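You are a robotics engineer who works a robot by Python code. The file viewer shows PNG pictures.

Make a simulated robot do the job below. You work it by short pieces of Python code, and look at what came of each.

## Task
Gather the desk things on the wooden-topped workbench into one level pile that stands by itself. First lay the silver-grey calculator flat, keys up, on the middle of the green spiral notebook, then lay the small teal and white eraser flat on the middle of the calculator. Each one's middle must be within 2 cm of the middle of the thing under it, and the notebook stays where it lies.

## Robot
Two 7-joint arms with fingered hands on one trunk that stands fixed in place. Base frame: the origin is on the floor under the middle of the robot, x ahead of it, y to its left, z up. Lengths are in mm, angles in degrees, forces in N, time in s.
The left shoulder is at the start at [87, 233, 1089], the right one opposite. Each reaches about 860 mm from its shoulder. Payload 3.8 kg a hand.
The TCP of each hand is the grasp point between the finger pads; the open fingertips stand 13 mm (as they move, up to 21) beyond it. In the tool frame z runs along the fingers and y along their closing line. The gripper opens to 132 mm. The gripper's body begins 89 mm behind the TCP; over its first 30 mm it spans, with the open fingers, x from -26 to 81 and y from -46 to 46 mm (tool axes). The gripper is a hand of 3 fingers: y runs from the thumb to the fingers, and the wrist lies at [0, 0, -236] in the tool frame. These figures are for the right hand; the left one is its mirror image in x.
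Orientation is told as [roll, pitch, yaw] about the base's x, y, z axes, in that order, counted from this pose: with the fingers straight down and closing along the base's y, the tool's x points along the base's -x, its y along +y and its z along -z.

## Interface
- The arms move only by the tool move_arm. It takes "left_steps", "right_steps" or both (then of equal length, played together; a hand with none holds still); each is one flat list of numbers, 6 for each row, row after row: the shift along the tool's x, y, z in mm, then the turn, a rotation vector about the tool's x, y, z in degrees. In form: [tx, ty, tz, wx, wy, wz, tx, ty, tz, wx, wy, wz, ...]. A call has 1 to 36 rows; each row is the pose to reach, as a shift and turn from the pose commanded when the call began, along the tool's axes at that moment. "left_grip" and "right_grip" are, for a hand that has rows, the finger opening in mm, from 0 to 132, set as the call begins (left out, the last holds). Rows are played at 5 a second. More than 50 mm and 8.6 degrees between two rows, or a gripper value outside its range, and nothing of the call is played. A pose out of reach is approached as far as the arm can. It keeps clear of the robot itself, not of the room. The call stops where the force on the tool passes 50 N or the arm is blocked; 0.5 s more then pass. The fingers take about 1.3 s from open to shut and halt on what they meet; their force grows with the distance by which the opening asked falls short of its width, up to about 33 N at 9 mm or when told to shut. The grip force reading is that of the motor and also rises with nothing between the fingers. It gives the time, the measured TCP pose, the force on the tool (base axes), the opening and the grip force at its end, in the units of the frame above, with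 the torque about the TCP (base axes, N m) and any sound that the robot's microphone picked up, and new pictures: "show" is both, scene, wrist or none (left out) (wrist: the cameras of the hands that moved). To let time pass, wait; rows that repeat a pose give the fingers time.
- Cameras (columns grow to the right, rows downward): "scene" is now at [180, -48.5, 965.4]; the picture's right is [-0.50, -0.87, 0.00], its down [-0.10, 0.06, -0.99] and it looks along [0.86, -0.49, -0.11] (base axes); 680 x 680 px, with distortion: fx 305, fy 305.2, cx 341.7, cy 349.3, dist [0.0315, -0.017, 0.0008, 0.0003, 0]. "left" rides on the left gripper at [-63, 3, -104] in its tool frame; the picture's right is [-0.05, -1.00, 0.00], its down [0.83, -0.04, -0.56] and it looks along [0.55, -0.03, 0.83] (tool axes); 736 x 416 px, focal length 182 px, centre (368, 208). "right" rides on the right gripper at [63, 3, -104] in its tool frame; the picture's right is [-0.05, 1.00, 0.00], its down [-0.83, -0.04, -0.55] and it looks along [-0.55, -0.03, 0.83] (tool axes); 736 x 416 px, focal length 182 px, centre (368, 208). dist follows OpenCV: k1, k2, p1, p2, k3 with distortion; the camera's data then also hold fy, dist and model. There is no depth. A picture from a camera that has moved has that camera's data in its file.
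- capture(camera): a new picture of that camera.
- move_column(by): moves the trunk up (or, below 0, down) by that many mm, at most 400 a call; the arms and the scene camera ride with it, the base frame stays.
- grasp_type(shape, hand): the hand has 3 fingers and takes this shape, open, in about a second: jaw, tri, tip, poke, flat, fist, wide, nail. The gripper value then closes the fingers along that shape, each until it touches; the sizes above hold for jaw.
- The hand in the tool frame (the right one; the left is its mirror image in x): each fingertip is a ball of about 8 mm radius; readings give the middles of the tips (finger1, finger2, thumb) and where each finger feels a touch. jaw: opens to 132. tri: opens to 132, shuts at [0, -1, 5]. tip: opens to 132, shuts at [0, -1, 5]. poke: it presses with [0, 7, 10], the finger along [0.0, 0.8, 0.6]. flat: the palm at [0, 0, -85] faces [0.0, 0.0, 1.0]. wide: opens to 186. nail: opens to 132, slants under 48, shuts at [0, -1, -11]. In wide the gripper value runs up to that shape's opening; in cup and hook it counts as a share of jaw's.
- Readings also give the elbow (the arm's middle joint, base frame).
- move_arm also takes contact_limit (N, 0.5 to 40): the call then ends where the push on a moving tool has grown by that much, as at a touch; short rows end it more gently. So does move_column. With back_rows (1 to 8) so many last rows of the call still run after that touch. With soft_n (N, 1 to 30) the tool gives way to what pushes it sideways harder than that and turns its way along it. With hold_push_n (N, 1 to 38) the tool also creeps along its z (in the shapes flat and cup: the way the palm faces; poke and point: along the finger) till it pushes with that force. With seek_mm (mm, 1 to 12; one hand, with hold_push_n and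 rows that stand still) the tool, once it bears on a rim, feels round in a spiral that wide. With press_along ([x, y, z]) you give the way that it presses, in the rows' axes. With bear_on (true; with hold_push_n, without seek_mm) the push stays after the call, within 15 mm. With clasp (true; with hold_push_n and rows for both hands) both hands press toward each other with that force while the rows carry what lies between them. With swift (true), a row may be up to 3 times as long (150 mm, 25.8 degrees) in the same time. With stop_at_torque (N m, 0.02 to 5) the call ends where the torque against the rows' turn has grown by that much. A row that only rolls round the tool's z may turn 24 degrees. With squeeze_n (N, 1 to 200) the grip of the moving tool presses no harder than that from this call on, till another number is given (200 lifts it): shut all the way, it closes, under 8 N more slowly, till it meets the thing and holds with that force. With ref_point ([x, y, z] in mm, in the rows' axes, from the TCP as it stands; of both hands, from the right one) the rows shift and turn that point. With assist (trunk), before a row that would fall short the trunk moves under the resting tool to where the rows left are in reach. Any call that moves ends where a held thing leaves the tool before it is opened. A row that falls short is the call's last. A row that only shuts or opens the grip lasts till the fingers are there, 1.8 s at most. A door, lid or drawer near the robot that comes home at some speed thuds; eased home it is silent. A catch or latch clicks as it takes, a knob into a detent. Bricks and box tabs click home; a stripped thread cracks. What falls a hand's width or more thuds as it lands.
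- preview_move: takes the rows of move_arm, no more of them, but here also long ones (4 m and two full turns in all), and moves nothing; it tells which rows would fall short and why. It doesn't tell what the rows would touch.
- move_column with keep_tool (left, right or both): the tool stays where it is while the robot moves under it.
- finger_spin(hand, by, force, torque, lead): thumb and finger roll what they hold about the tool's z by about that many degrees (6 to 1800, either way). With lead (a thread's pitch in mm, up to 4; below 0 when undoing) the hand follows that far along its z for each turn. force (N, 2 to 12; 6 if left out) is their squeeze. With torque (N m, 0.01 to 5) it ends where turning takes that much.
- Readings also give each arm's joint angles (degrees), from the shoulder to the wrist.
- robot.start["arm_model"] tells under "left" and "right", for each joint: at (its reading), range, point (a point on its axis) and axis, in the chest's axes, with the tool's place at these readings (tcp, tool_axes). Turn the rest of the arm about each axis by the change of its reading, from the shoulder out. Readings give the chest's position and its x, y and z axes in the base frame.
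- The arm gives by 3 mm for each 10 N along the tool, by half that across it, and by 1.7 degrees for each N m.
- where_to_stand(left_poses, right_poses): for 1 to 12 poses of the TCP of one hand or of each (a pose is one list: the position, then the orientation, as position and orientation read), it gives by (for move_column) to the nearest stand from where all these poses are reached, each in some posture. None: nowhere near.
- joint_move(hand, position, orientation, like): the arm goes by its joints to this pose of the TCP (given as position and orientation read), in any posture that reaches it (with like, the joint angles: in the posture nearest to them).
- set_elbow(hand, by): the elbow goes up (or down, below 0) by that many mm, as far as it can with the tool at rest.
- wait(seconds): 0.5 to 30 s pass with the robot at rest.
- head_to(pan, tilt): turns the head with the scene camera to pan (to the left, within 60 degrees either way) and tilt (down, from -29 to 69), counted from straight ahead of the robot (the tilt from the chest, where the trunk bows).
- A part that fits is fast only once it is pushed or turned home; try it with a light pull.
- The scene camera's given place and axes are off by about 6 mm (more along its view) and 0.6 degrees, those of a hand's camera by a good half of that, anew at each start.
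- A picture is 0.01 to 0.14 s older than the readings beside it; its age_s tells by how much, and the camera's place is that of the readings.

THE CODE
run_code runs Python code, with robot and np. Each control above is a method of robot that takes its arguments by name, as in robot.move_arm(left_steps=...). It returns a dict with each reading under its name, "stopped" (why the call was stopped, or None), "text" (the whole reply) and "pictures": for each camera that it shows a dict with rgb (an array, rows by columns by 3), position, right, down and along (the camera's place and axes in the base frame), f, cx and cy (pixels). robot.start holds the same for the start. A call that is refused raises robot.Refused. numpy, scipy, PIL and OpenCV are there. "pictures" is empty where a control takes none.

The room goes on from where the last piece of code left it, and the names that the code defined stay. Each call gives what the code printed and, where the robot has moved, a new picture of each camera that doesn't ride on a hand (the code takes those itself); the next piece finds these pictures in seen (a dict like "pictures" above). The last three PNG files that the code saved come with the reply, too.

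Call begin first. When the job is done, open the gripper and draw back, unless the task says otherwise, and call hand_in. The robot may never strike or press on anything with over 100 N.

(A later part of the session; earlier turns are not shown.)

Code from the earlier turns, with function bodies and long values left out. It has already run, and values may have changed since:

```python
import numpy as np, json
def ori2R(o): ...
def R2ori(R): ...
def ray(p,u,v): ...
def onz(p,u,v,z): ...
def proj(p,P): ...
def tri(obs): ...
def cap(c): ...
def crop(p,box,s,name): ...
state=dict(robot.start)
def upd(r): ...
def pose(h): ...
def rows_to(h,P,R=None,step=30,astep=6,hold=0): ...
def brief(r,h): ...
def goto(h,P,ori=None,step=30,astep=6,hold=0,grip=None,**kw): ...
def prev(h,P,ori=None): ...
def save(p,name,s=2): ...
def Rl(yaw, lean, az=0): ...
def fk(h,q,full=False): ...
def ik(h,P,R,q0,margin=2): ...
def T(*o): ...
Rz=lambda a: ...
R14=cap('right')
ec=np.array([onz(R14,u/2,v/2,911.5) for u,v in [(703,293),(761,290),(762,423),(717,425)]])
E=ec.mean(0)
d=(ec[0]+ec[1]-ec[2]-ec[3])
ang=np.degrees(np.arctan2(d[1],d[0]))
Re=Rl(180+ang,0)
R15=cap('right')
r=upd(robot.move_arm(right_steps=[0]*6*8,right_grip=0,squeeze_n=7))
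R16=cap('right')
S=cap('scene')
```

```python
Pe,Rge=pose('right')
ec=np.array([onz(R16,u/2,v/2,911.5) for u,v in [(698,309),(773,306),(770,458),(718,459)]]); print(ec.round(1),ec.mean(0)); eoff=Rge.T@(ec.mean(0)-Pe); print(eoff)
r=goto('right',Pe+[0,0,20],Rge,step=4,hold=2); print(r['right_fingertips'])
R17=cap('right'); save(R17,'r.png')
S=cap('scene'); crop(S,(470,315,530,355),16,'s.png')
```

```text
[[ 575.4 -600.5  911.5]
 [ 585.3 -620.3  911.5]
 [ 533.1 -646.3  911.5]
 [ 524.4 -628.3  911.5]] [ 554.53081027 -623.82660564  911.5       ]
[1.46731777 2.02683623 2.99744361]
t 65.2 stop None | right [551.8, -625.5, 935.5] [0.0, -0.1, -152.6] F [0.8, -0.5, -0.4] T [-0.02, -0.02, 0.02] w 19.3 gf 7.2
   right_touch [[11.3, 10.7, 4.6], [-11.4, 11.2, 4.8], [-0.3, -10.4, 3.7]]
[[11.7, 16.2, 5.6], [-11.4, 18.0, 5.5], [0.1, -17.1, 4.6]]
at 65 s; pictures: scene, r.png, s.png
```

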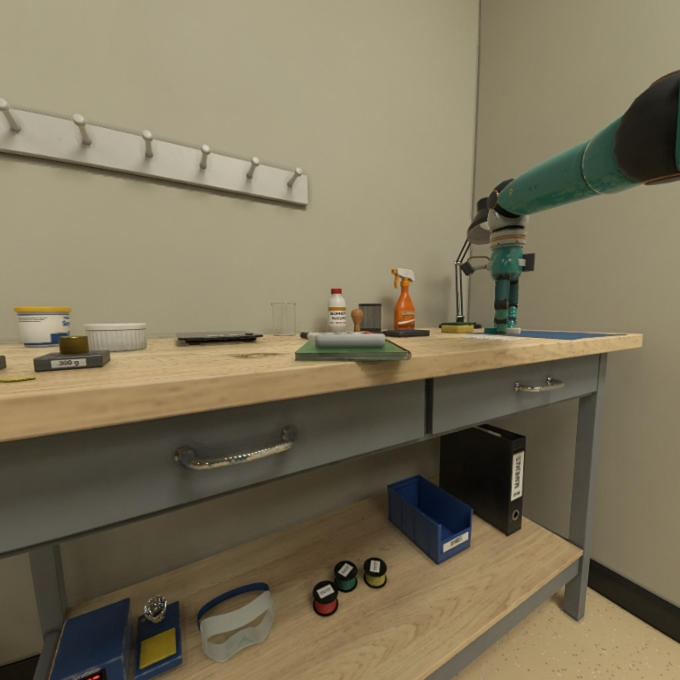

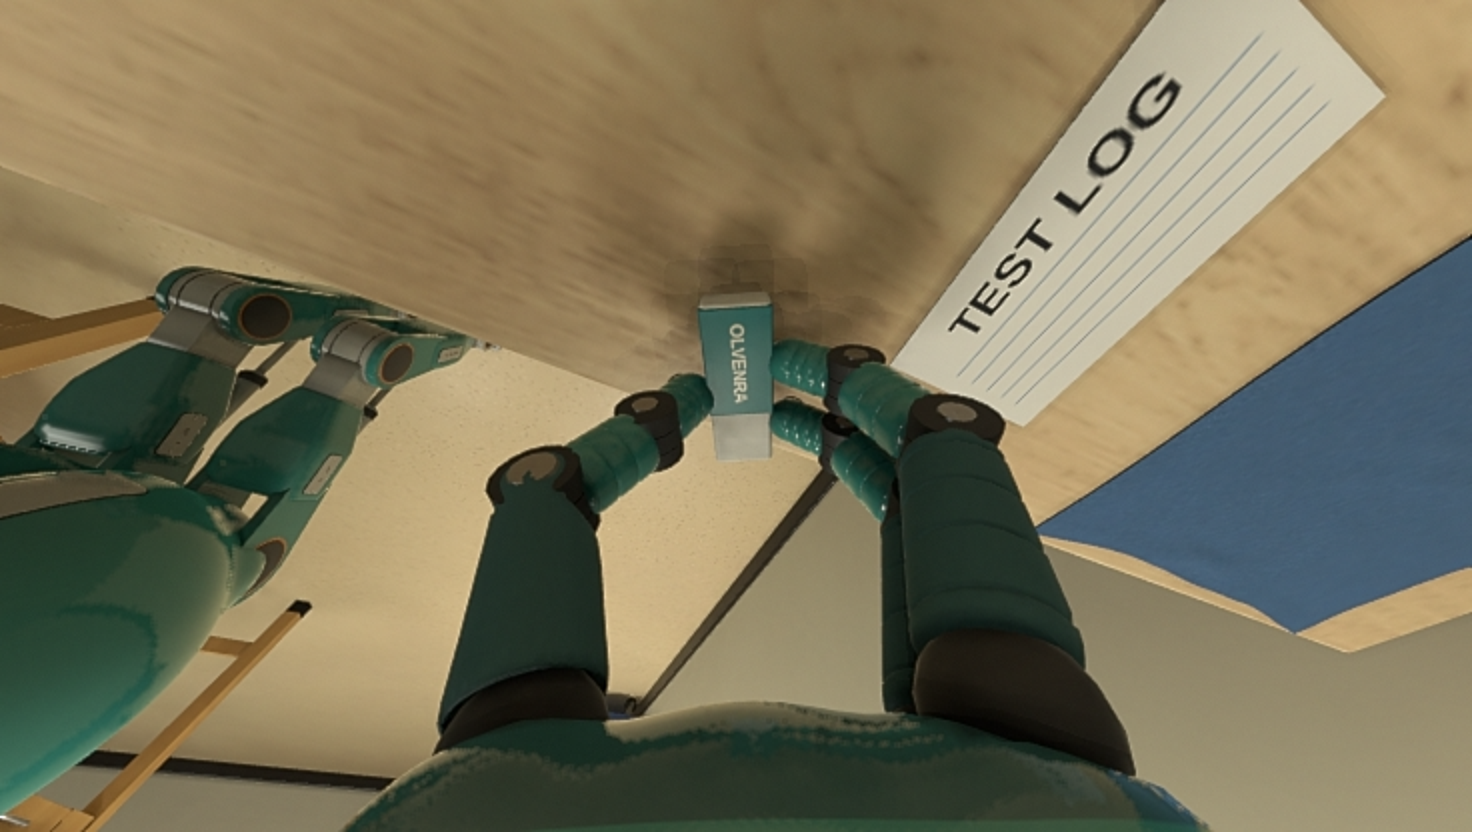

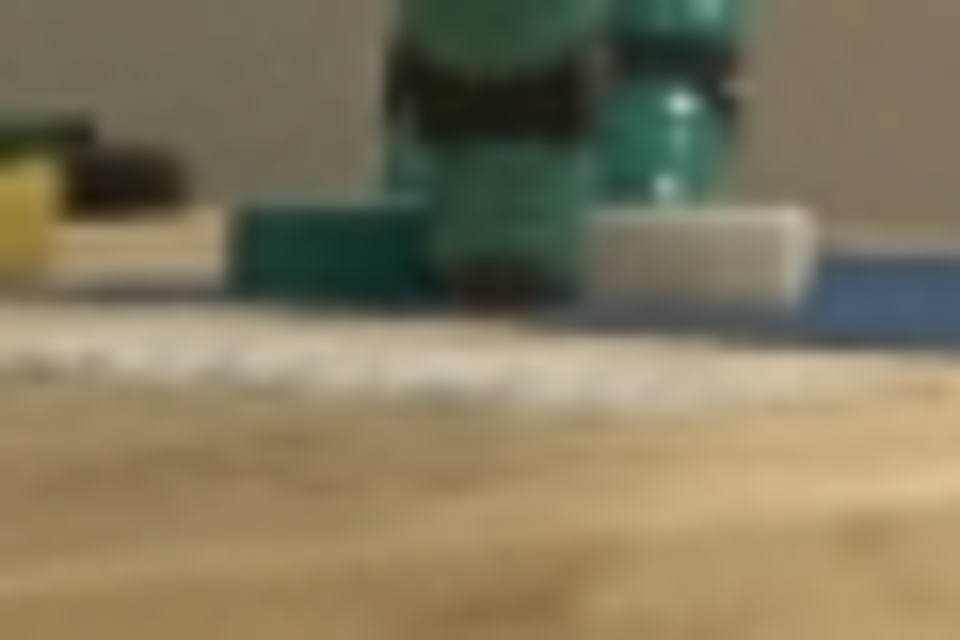

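```python
Rq=Rz(-29)@Rl(180,-3)
C=np.array([612.5,-306.3,930.0])
Pq=C-Rq@np.array([1.5,1.5,14.5]); print(Pq)
r=goto('right',[556,-590,985],Rge,step=10)
prev('right',Pq+[0,0,40],R2ori(Rq))
r=goto('right',Pq+[0,0,40],Rq,step=18,astep=4,hold=1)
r=goto('right',Pq+[0,0,12],Rq,step=6,hold=2); print(state['right_joint angles'])
R18=cap('right'); save(R18,'r.png')
S=cap('scene'); crop(S,(300,310,400,365),12,'s.png')
```

```text
[ 612.58080667 -304.62976077  944.55863219]
t 67.1 stop None | right [557.4, -588.0, 982.0] [0.0, -0.1, -152.7] F [-0.1, -0.1, -0.4] T [0.01, 0.01, -0.01] w 19.3 gf 6.7
   right_touch [[11.0, 11.0, 5.7], [-12.5, 11.6, 4.9], [0.6, -10.9, 3.5]]
every row is in reach
right fingertips at the last pose, as now bent (base frame): [[614.0, -325.0, 981.0], [593.0, -314.0, 982.0], [620.0, -289.0, 982.0]]
t 70.8 stop None | right [613.4, -304.3, 987.1] [-0.1, -2.9, 150.9] F [-0.3, -0.6, -0.3] T [-0.01, -0.04, -0.01] w 19.3 gf 7.1
   right_touch [[11.0, 10.6, 4.6], [-12.5, 11.0, 5.0], [-0.5, -11.1, 3.8]]
t 72.5 stop None | right [610.9, -306.2, 955.9] [-0.1, -2.9, 150.8] F [0.7, -0.3, 0.0] T [-0.01, 0.01, 0.02] w 19.3 gf 6.6
   right_touch [[10.9, 10.9, 4.7], [-13.0, 11.1, 4.8], [0.3, -11.3, 4.8]]
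[116.4, 66.8, -75.1, 66.6, -79.1, 99.4, -33.8]
at 73 s; pictures: scene, r.png, s.png
```

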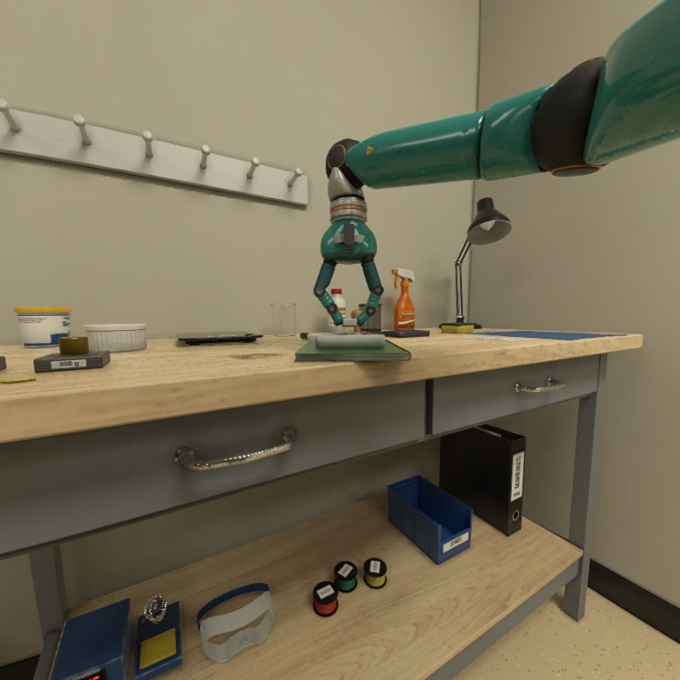

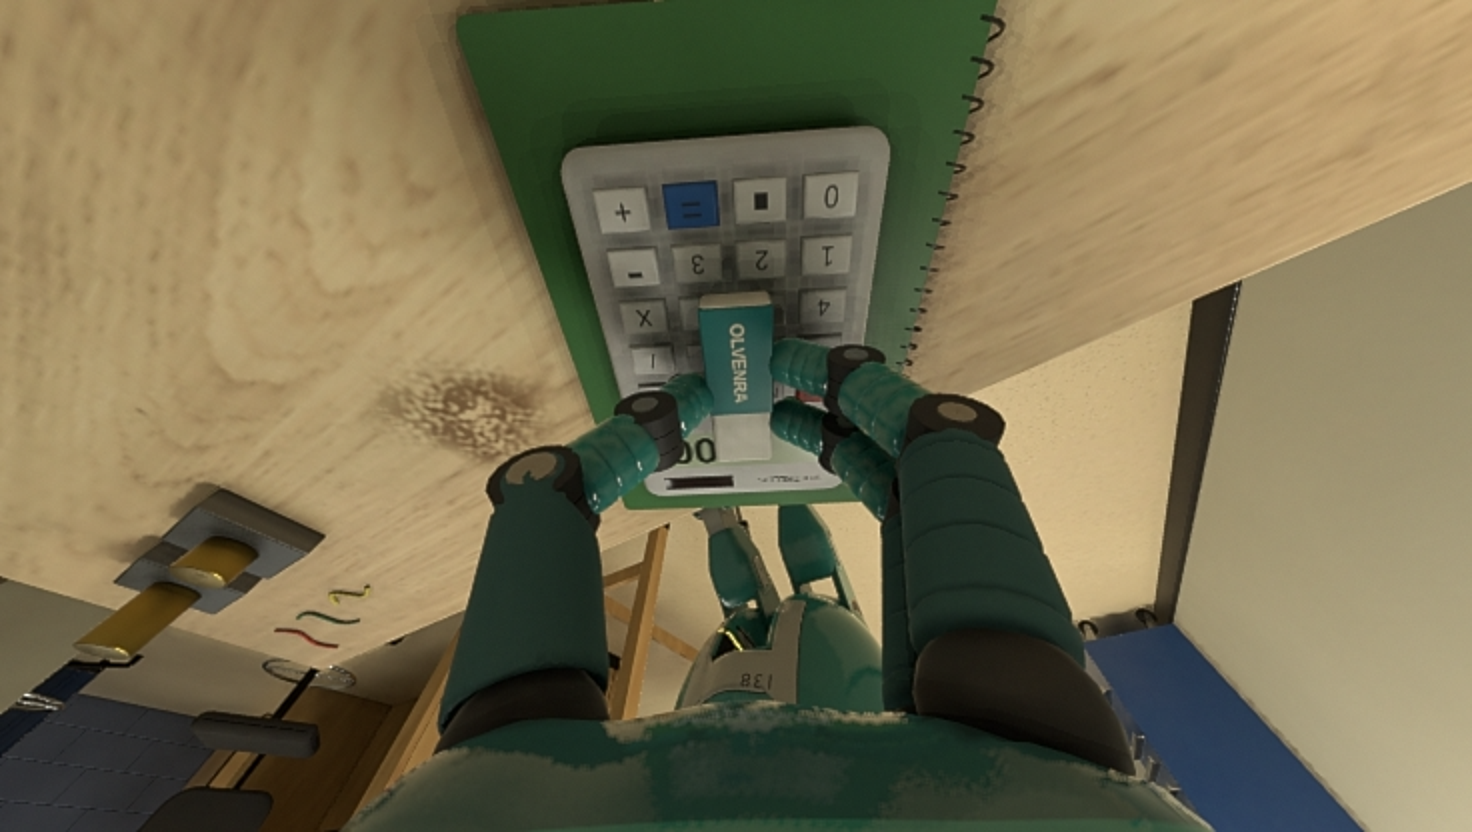

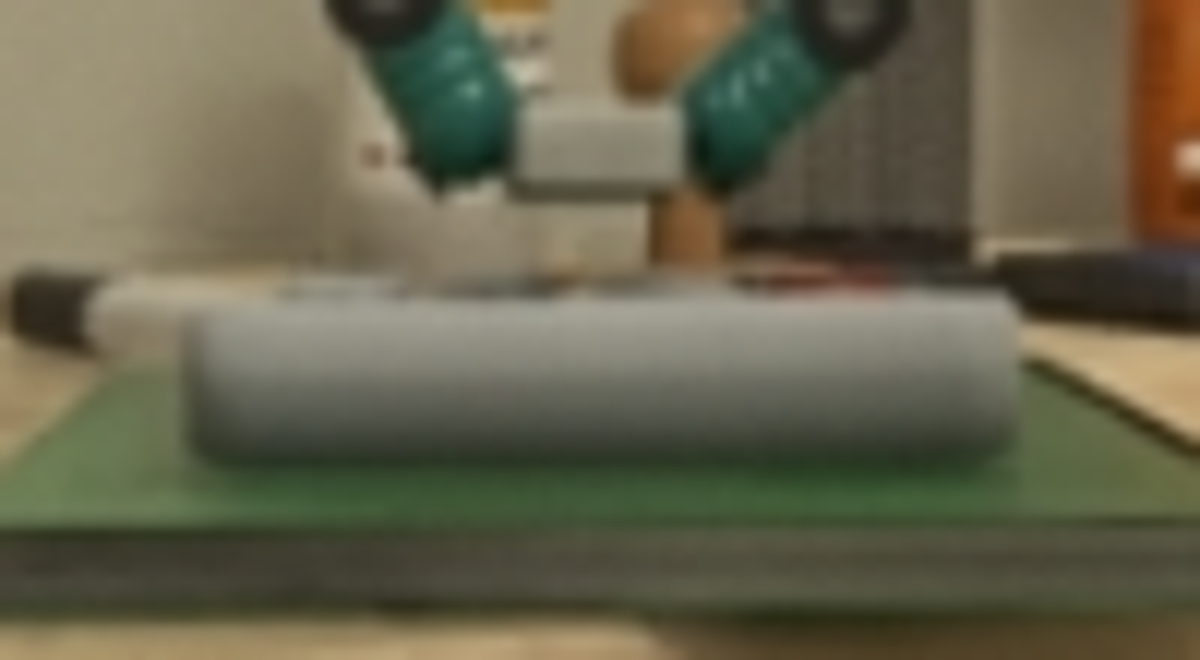

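```python
def rel(d,n,hold=0,**kw):
    P,R=pose('right'); t=R.T@np.array(d,float)
    rows=[np.r_[t*k/n,0,0,0] for k in range(1,n+1)]+[np.r_[t,0,0,0]]*hold
    r=upd(robot.move_arm(right_steps=[float(x) for x in np.concatenate(rows)],**kw)); brief(r,'right'); return r
r=rel([1.5,0,-7],5,hold=3)
S=cap('scene'); crop(S,(300,310,400,365),12,'s0.png')
r=rel([0,0,-5.5],18,contact_limit=1.0)
R19=cap('right'); save(R19,'r.png')
S=cap('scene'); crop(S,(300,310,400,365),12,'s.png')
```

```text
t 74.2 stop None | right [612.3, -304.5, 949.5] [-0.1, -2.9, 150.8] F [0.2, -0.6, 0.1] T [0.0, -0.03, -0.01] w 19.3 gf 7.2
   right_touch [[10.6, 11.0, 5.2], [-11.3, 11.2, 4.9], [0.3, -11.6, 3.1]]
t 78.0 stop None | right [613.3, -306.4, 944.8] [-0.1, -2.9, 150.8] F [-0.9, 0.0, 0.2] T [-0.02, -0.01, 0.03] w 19.3 gf 6.9
   right_touch [[11.2, 10.4, 5.0], [-12.6, 11.2, 5.5], [0.5, -10.6, 3.1]]
at 78 s; pictures: scene, s0.png, r.png, s.png
```

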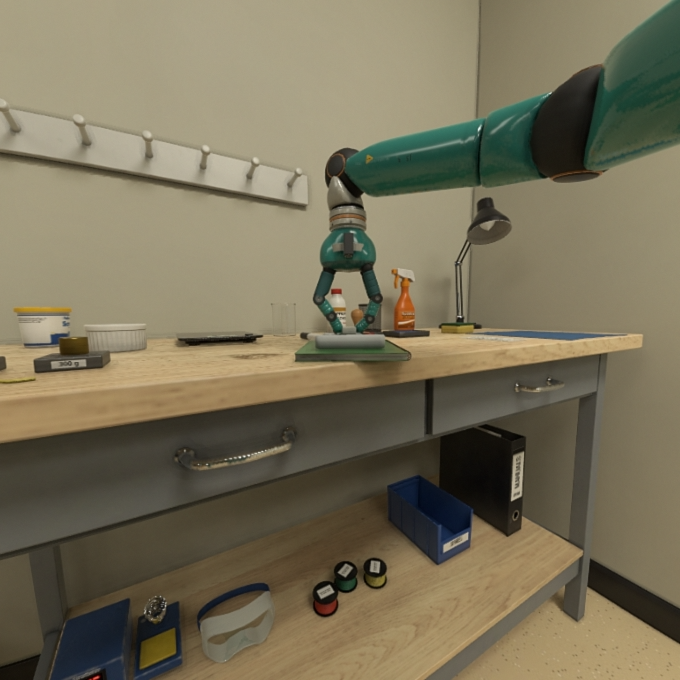

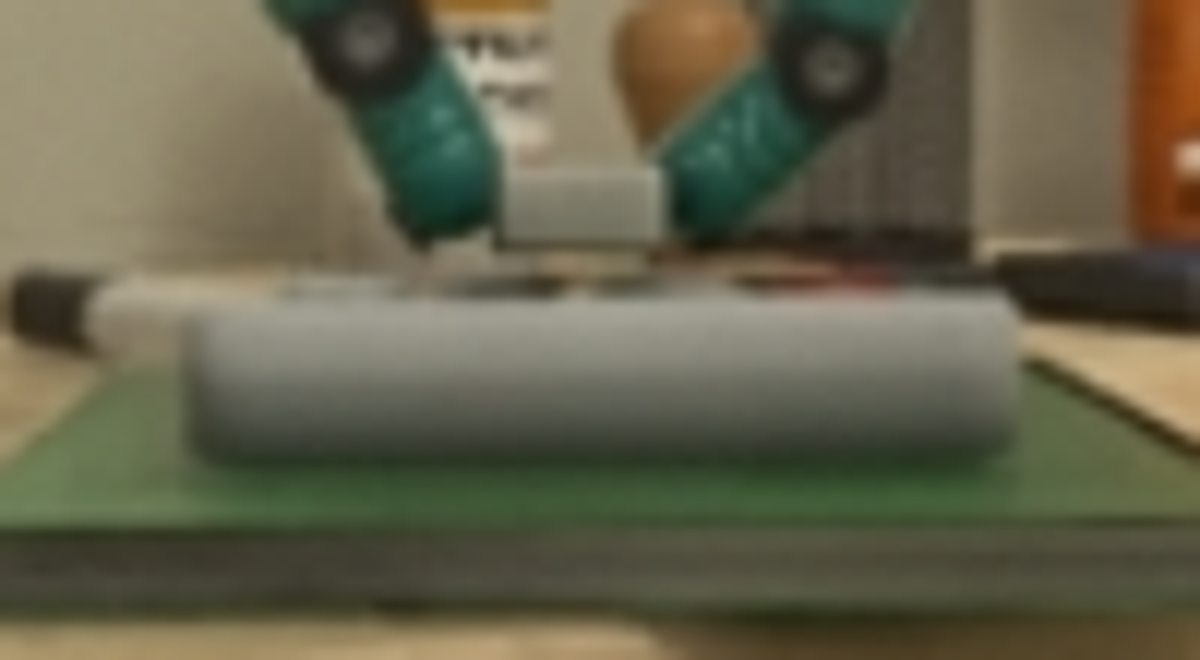

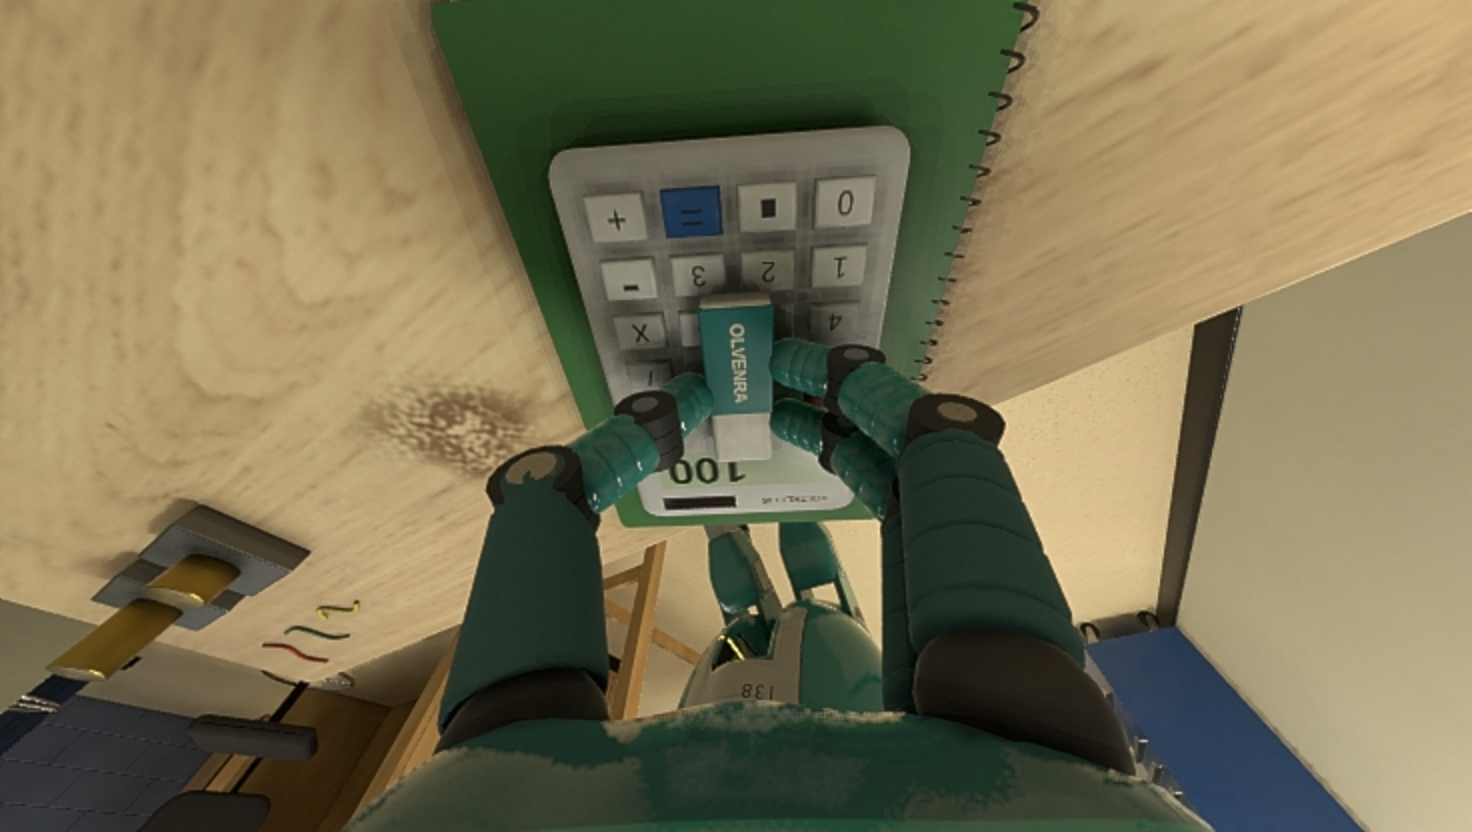

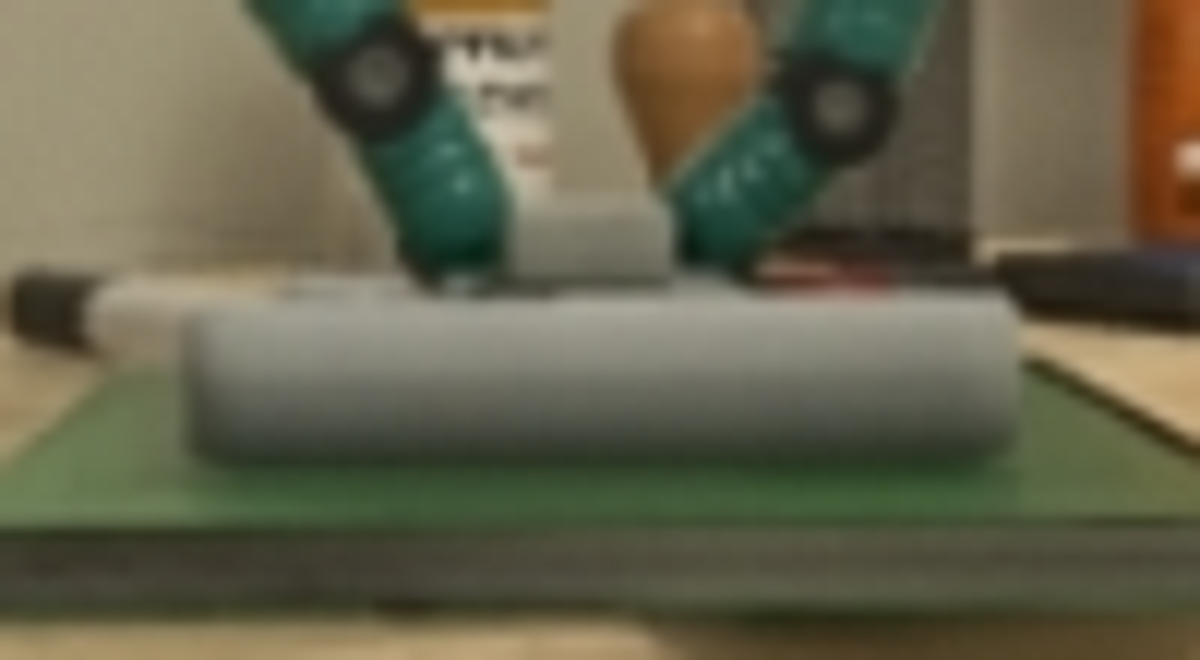

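```python
r=upd(robot.wait(seconds=1.0)); brief(r,'right')
if r['right_ft_force'][2]<0.15:
    r=rel([0,0,-0.8],6,contact_limit=0.6)
    r=upd(robot.wait(seconds=1.0)); brief(r,'right')
S=cap('scene'); crop(S,(300,310,400,365),12,'s.png')
```

```text
t 79.0 stop None | right [613.3, -306.4, 944.9] [-0.1, -2.9, 150.8] F [0.2, 0.8, 0.2] T [-0.05, -0.04, -0.03] w 19.3 gf 7.2
   right_touch [[10.8, 11.3, 5.1], [-12.5, 11.1, 4.8], [-0.1, -10.4, 3.9]]
at 79 s; pictures: scene, s.png
```

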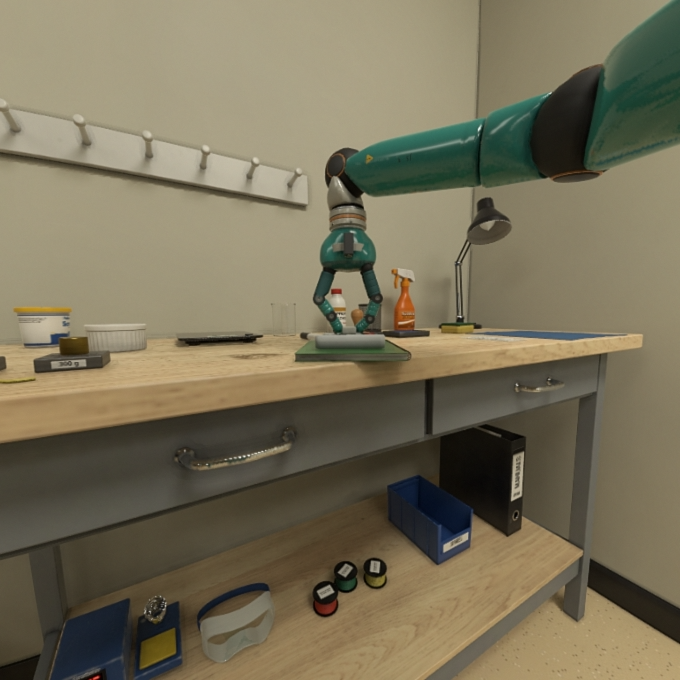

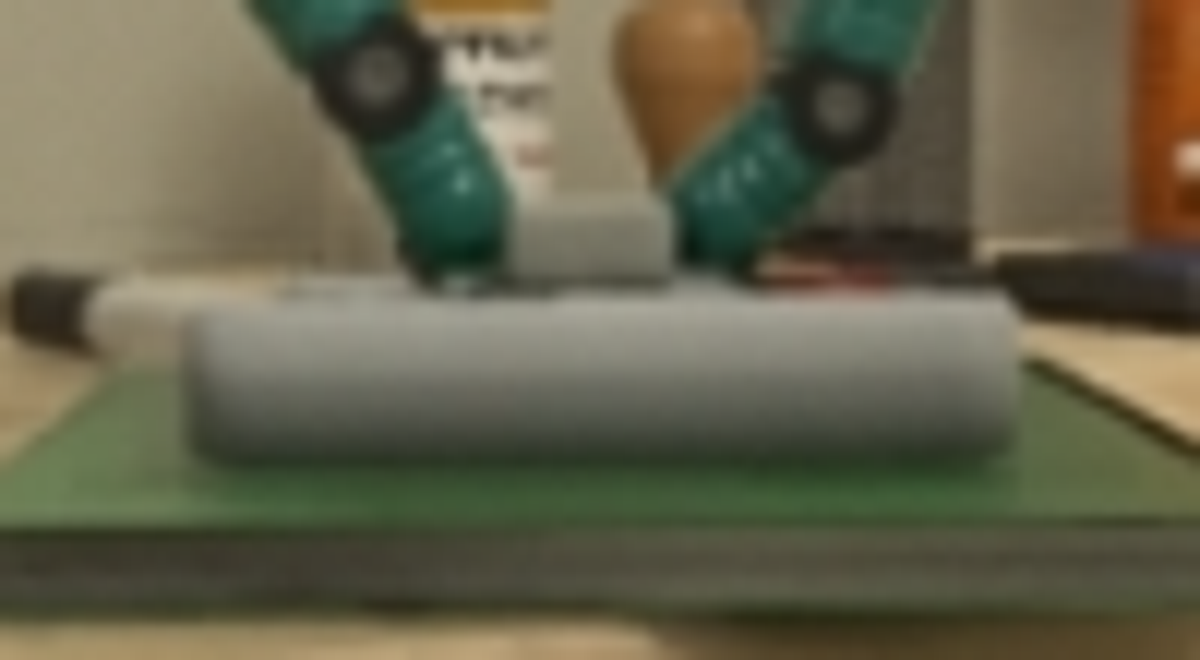

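```python
r=upd(robot.move_arm(right_steps=[0]*6*4,right_grip=28)); brief(r,'right'); print(r['right_fingertips'])
S=cap('scene'); crop(S,(300,310,400,365),12,'s0.png')
if r['right_width']>24:
    r=rel([0,0,30],10,hold=1)
R20=cap('right'); save(R20,'r.png')
S=cap('scene'); crop(S,(300,310,400,365),12,'s.png')
```

```text
t 80.6 stop None | right [613.3, -306.4, 945.0] [-0.1, -2.9, 150.8] F [0.8, -0.2, 0.3] T [-0.02, 0.0, -0.05] w 27.3 gf 0.1
[[10.9, 21.7, 5.5], [-11.9, 21.9, 5.4], [0.3, -22.9, 4.3]]
t 83.0 stop None | right [612.9, -304.4, 974.2] [-0.1, -2.9, 150.9] F [0.2, -0.6, -0.2] T [-0.01, -0.03, -0.03] w 27.4 gf 0.1
at 83 s; pictures: scene, s0.png, r.png, s.png
```

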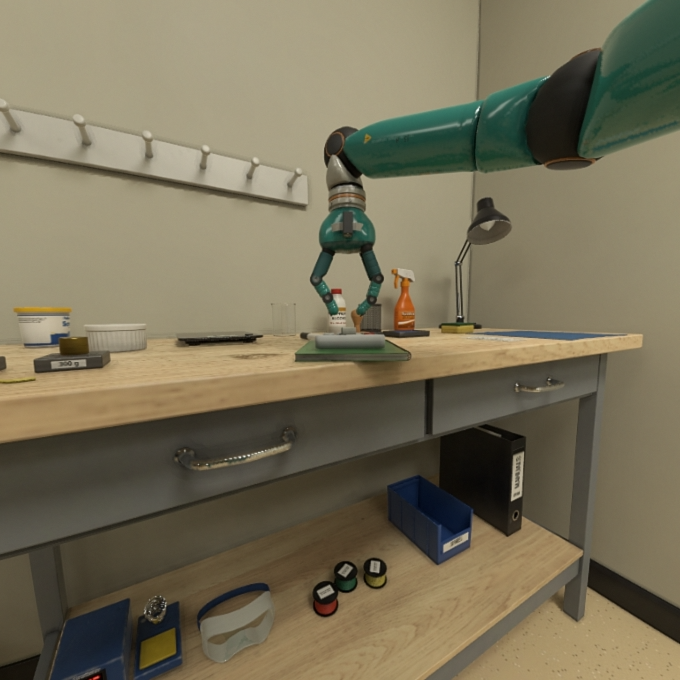

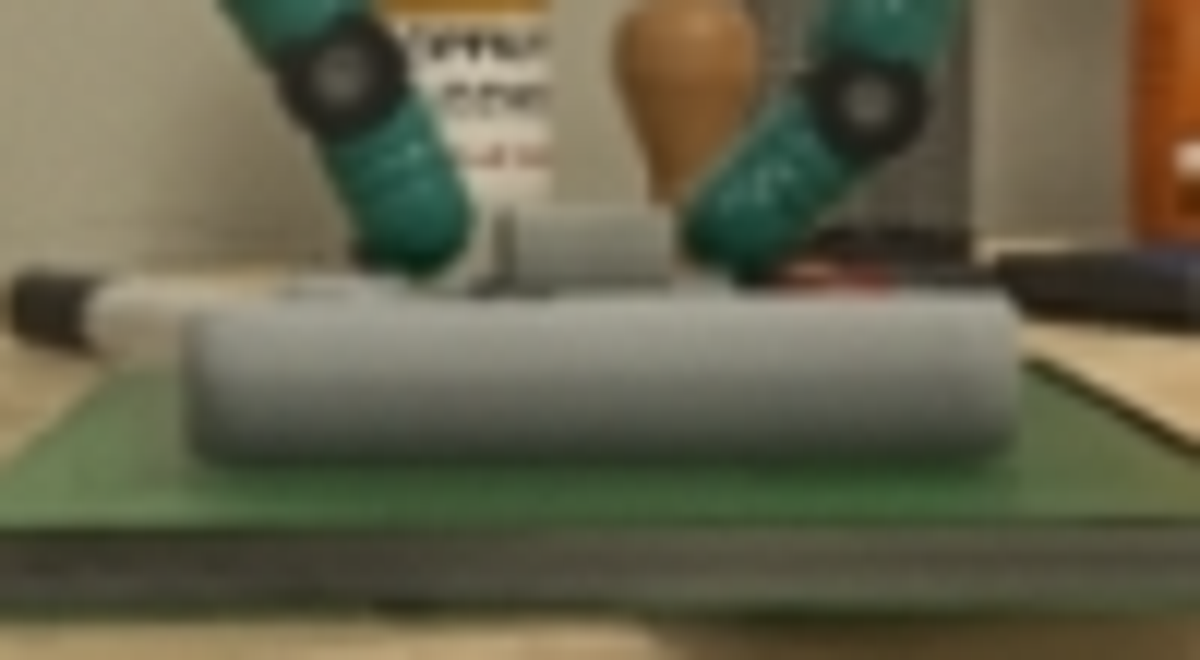

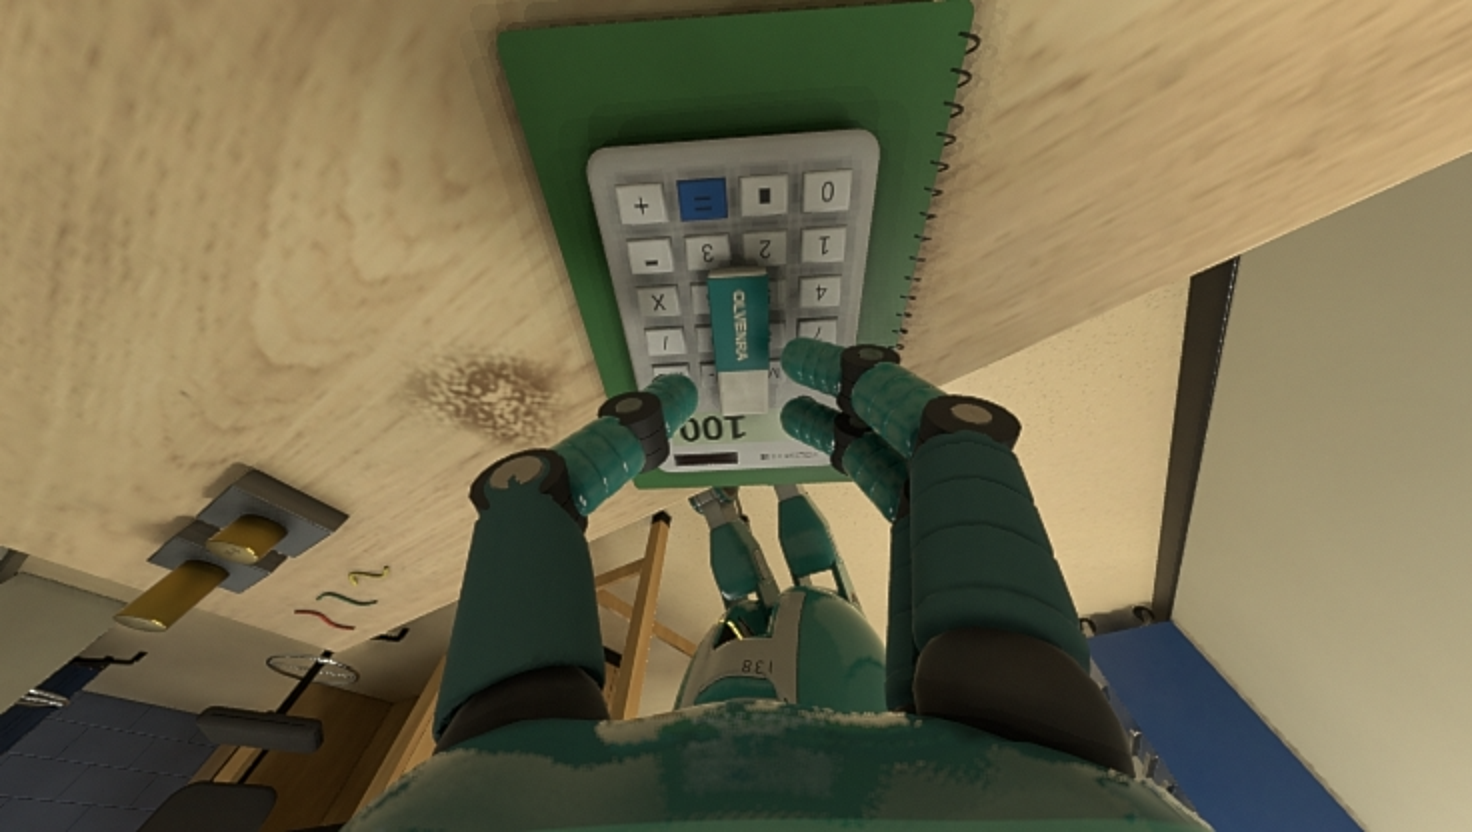

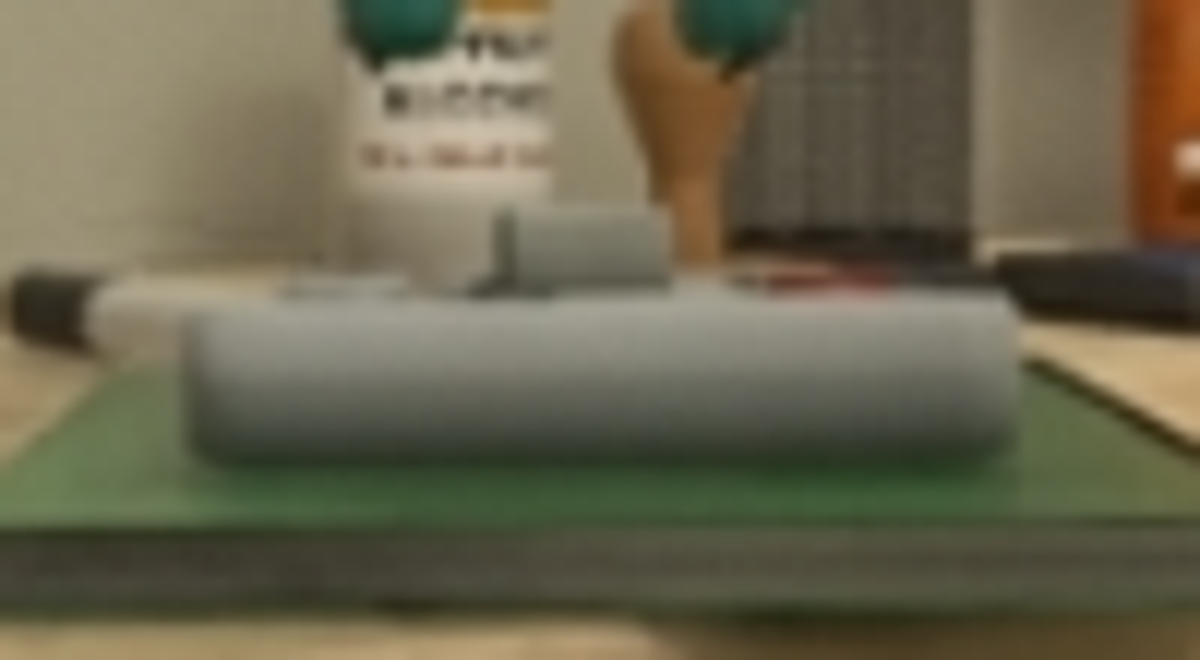

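```python
r=goto('right',[620,-310,1025],Rz(-29)@Rl(180,22),step=15,astep=5,hold=2)
r=upd(robot.move_arm(right_steps=[0]*6*5,right_grip=132,squeeze_n=200))
R21=cap('right'); save(R21,'r.png'); crop(R21,(290,90,450,285),5,'top.png')
r=goto('right',[560,-500,1030],Rz(10)@Rl(180,18),hold=2); R22=cap('right'); crop(R22,(60,0,360,240),4,'side.png')
```

```text
t 84.5 stop None | right [619.9, -309.1, 1023.7] [0.0, 22.0, 151.1] F [-0.6, 0.4, 0.2] T [0.01, -0.02, -0.02] w 27.4 gf 0.1
t 88.8 stop None | right [560.3, -504.4, 1033.3] [0.1, 17.7, -169.8] F [0.0, 0.1, 0.1] T [0.0, 0.01, -0.04] w 131.4 gf 0.0
at 89 s; pictures: scene, r.png, top.png, side.png
```

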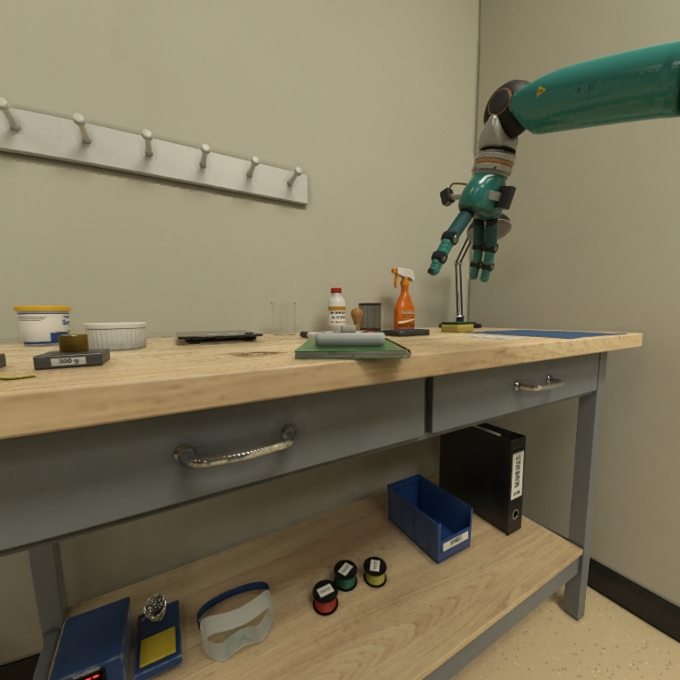

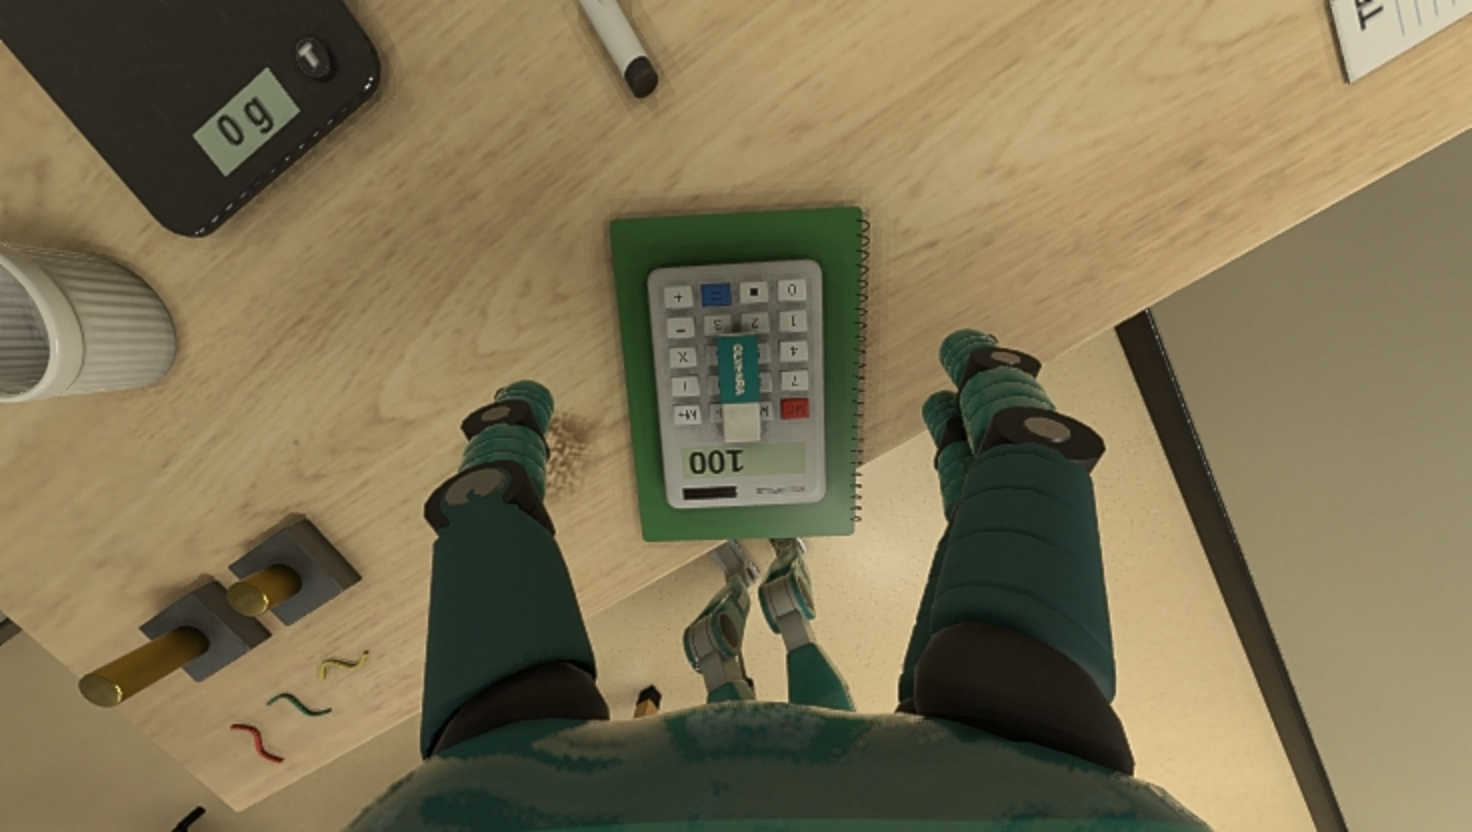

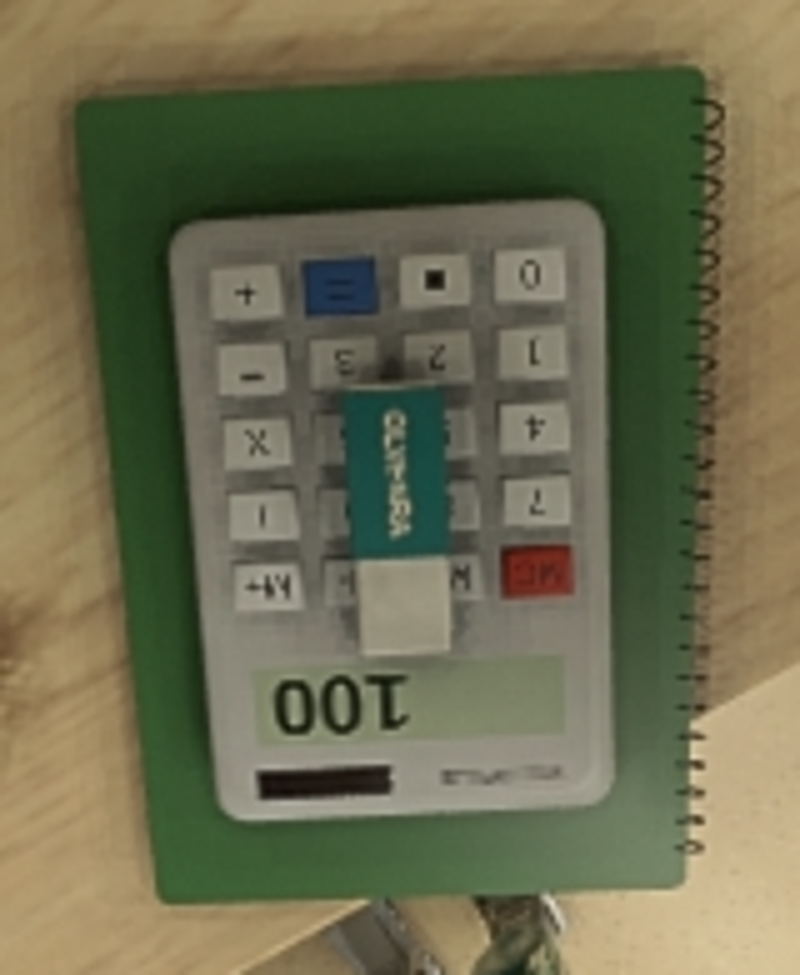

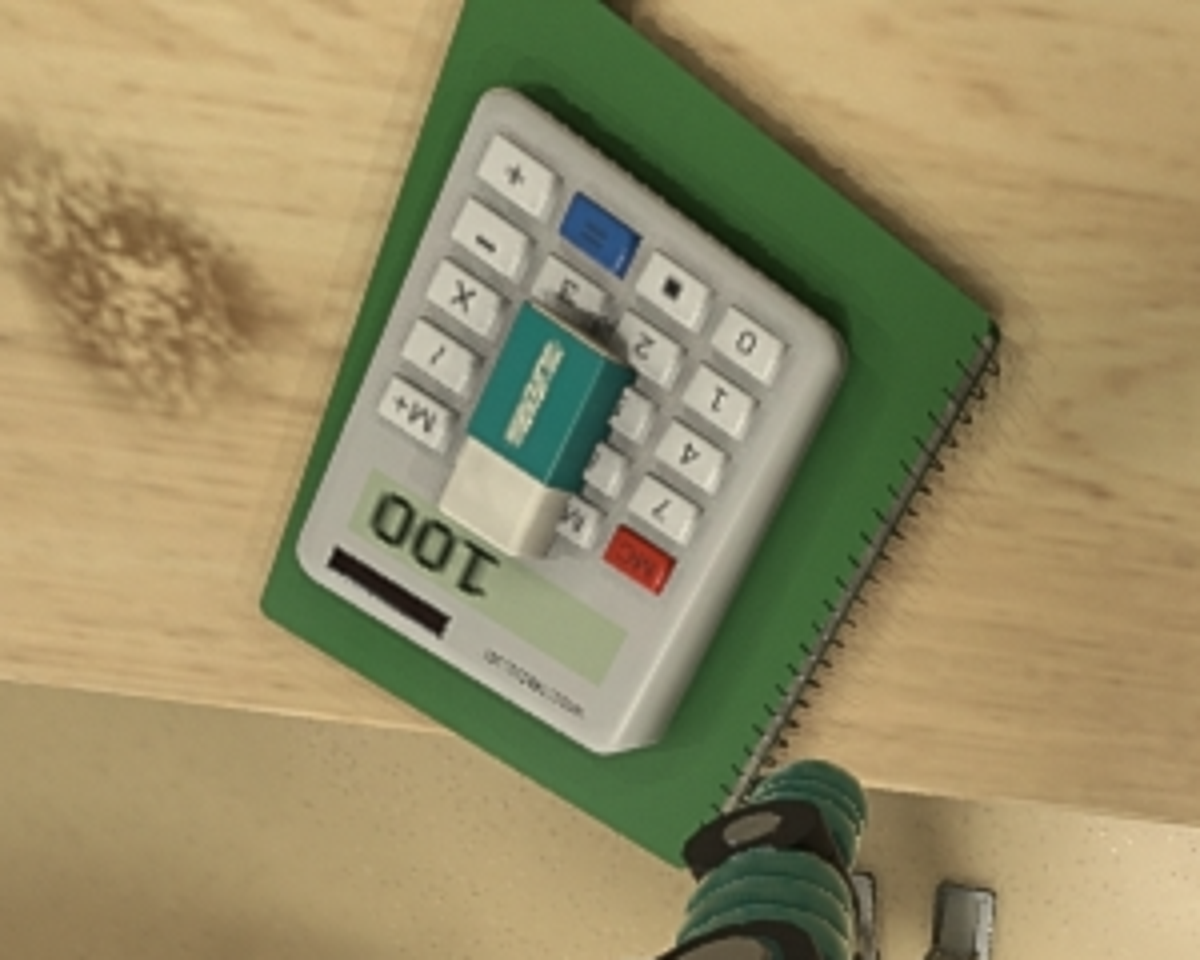

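```python
tp=lambda u,v:(290+u/5,90+v/5); sp=lambda u,v:(60+u/4,v/4)
nb=np.array([onz(R21,*tp(u,v),910) for u,v in [(76,100),(705,66),(684,888),(158,904)]])
ca=np.array([onz(R21,*tp(u,v),z) for u,v,z in [(166,222,921),(604,197,921),(612,806,930),(221,824,930)]])
er=np.array([tri([(R21,*tp(*a)),(R22,*sp(*b))])[0] for a,b in [((344,388),(526,303)),((442,385),(606,358)),((451,652),(515,558)),((361,655),(440,507))]])
print(nb.mean(0).round(1),ca.mean(0).round(1),er.mean(0).round(1)); print(er.round(1))
r=goto('right',[430,-440,1110],Rl(180,15),hold=1)
r=upd(robot.wait(seconds=4)); brief(r,'right')
R23=cap('right'); save(R23,'r.png')
S=cap('scene'); crop(S,(280,305,430,375),8,'s.png')
```

```text
[ 608.  -305.9  910. ] [ 610.4 -306.1  925.5] [ 613.1 -307.6  938.7]
[[ 644.7 -312.7  937.9]
 [ 634.3 -331.6  937.9]
 [ 581.3 -302.1  939.3]
 [ 591.9 -284.   939.7]]
t 90.6 stop None | right [427.8, -434.7, 1104.5] [0.3, 15.3, 179.9] F [0.1, 0.7, 0.8] T [0.03, 0.02, 0.03] w 131.4 gf 0.0
t 94.6 stop None | right [427.9, -434.6, 1104.4] [0.3, 15.3, 180.0] F [0.0, 0.3, 0.8] T [0.03, 0.01, -0.02] w 131.4 gf 0.0
at 95 s; pictures: scene, r.png, s.png
```

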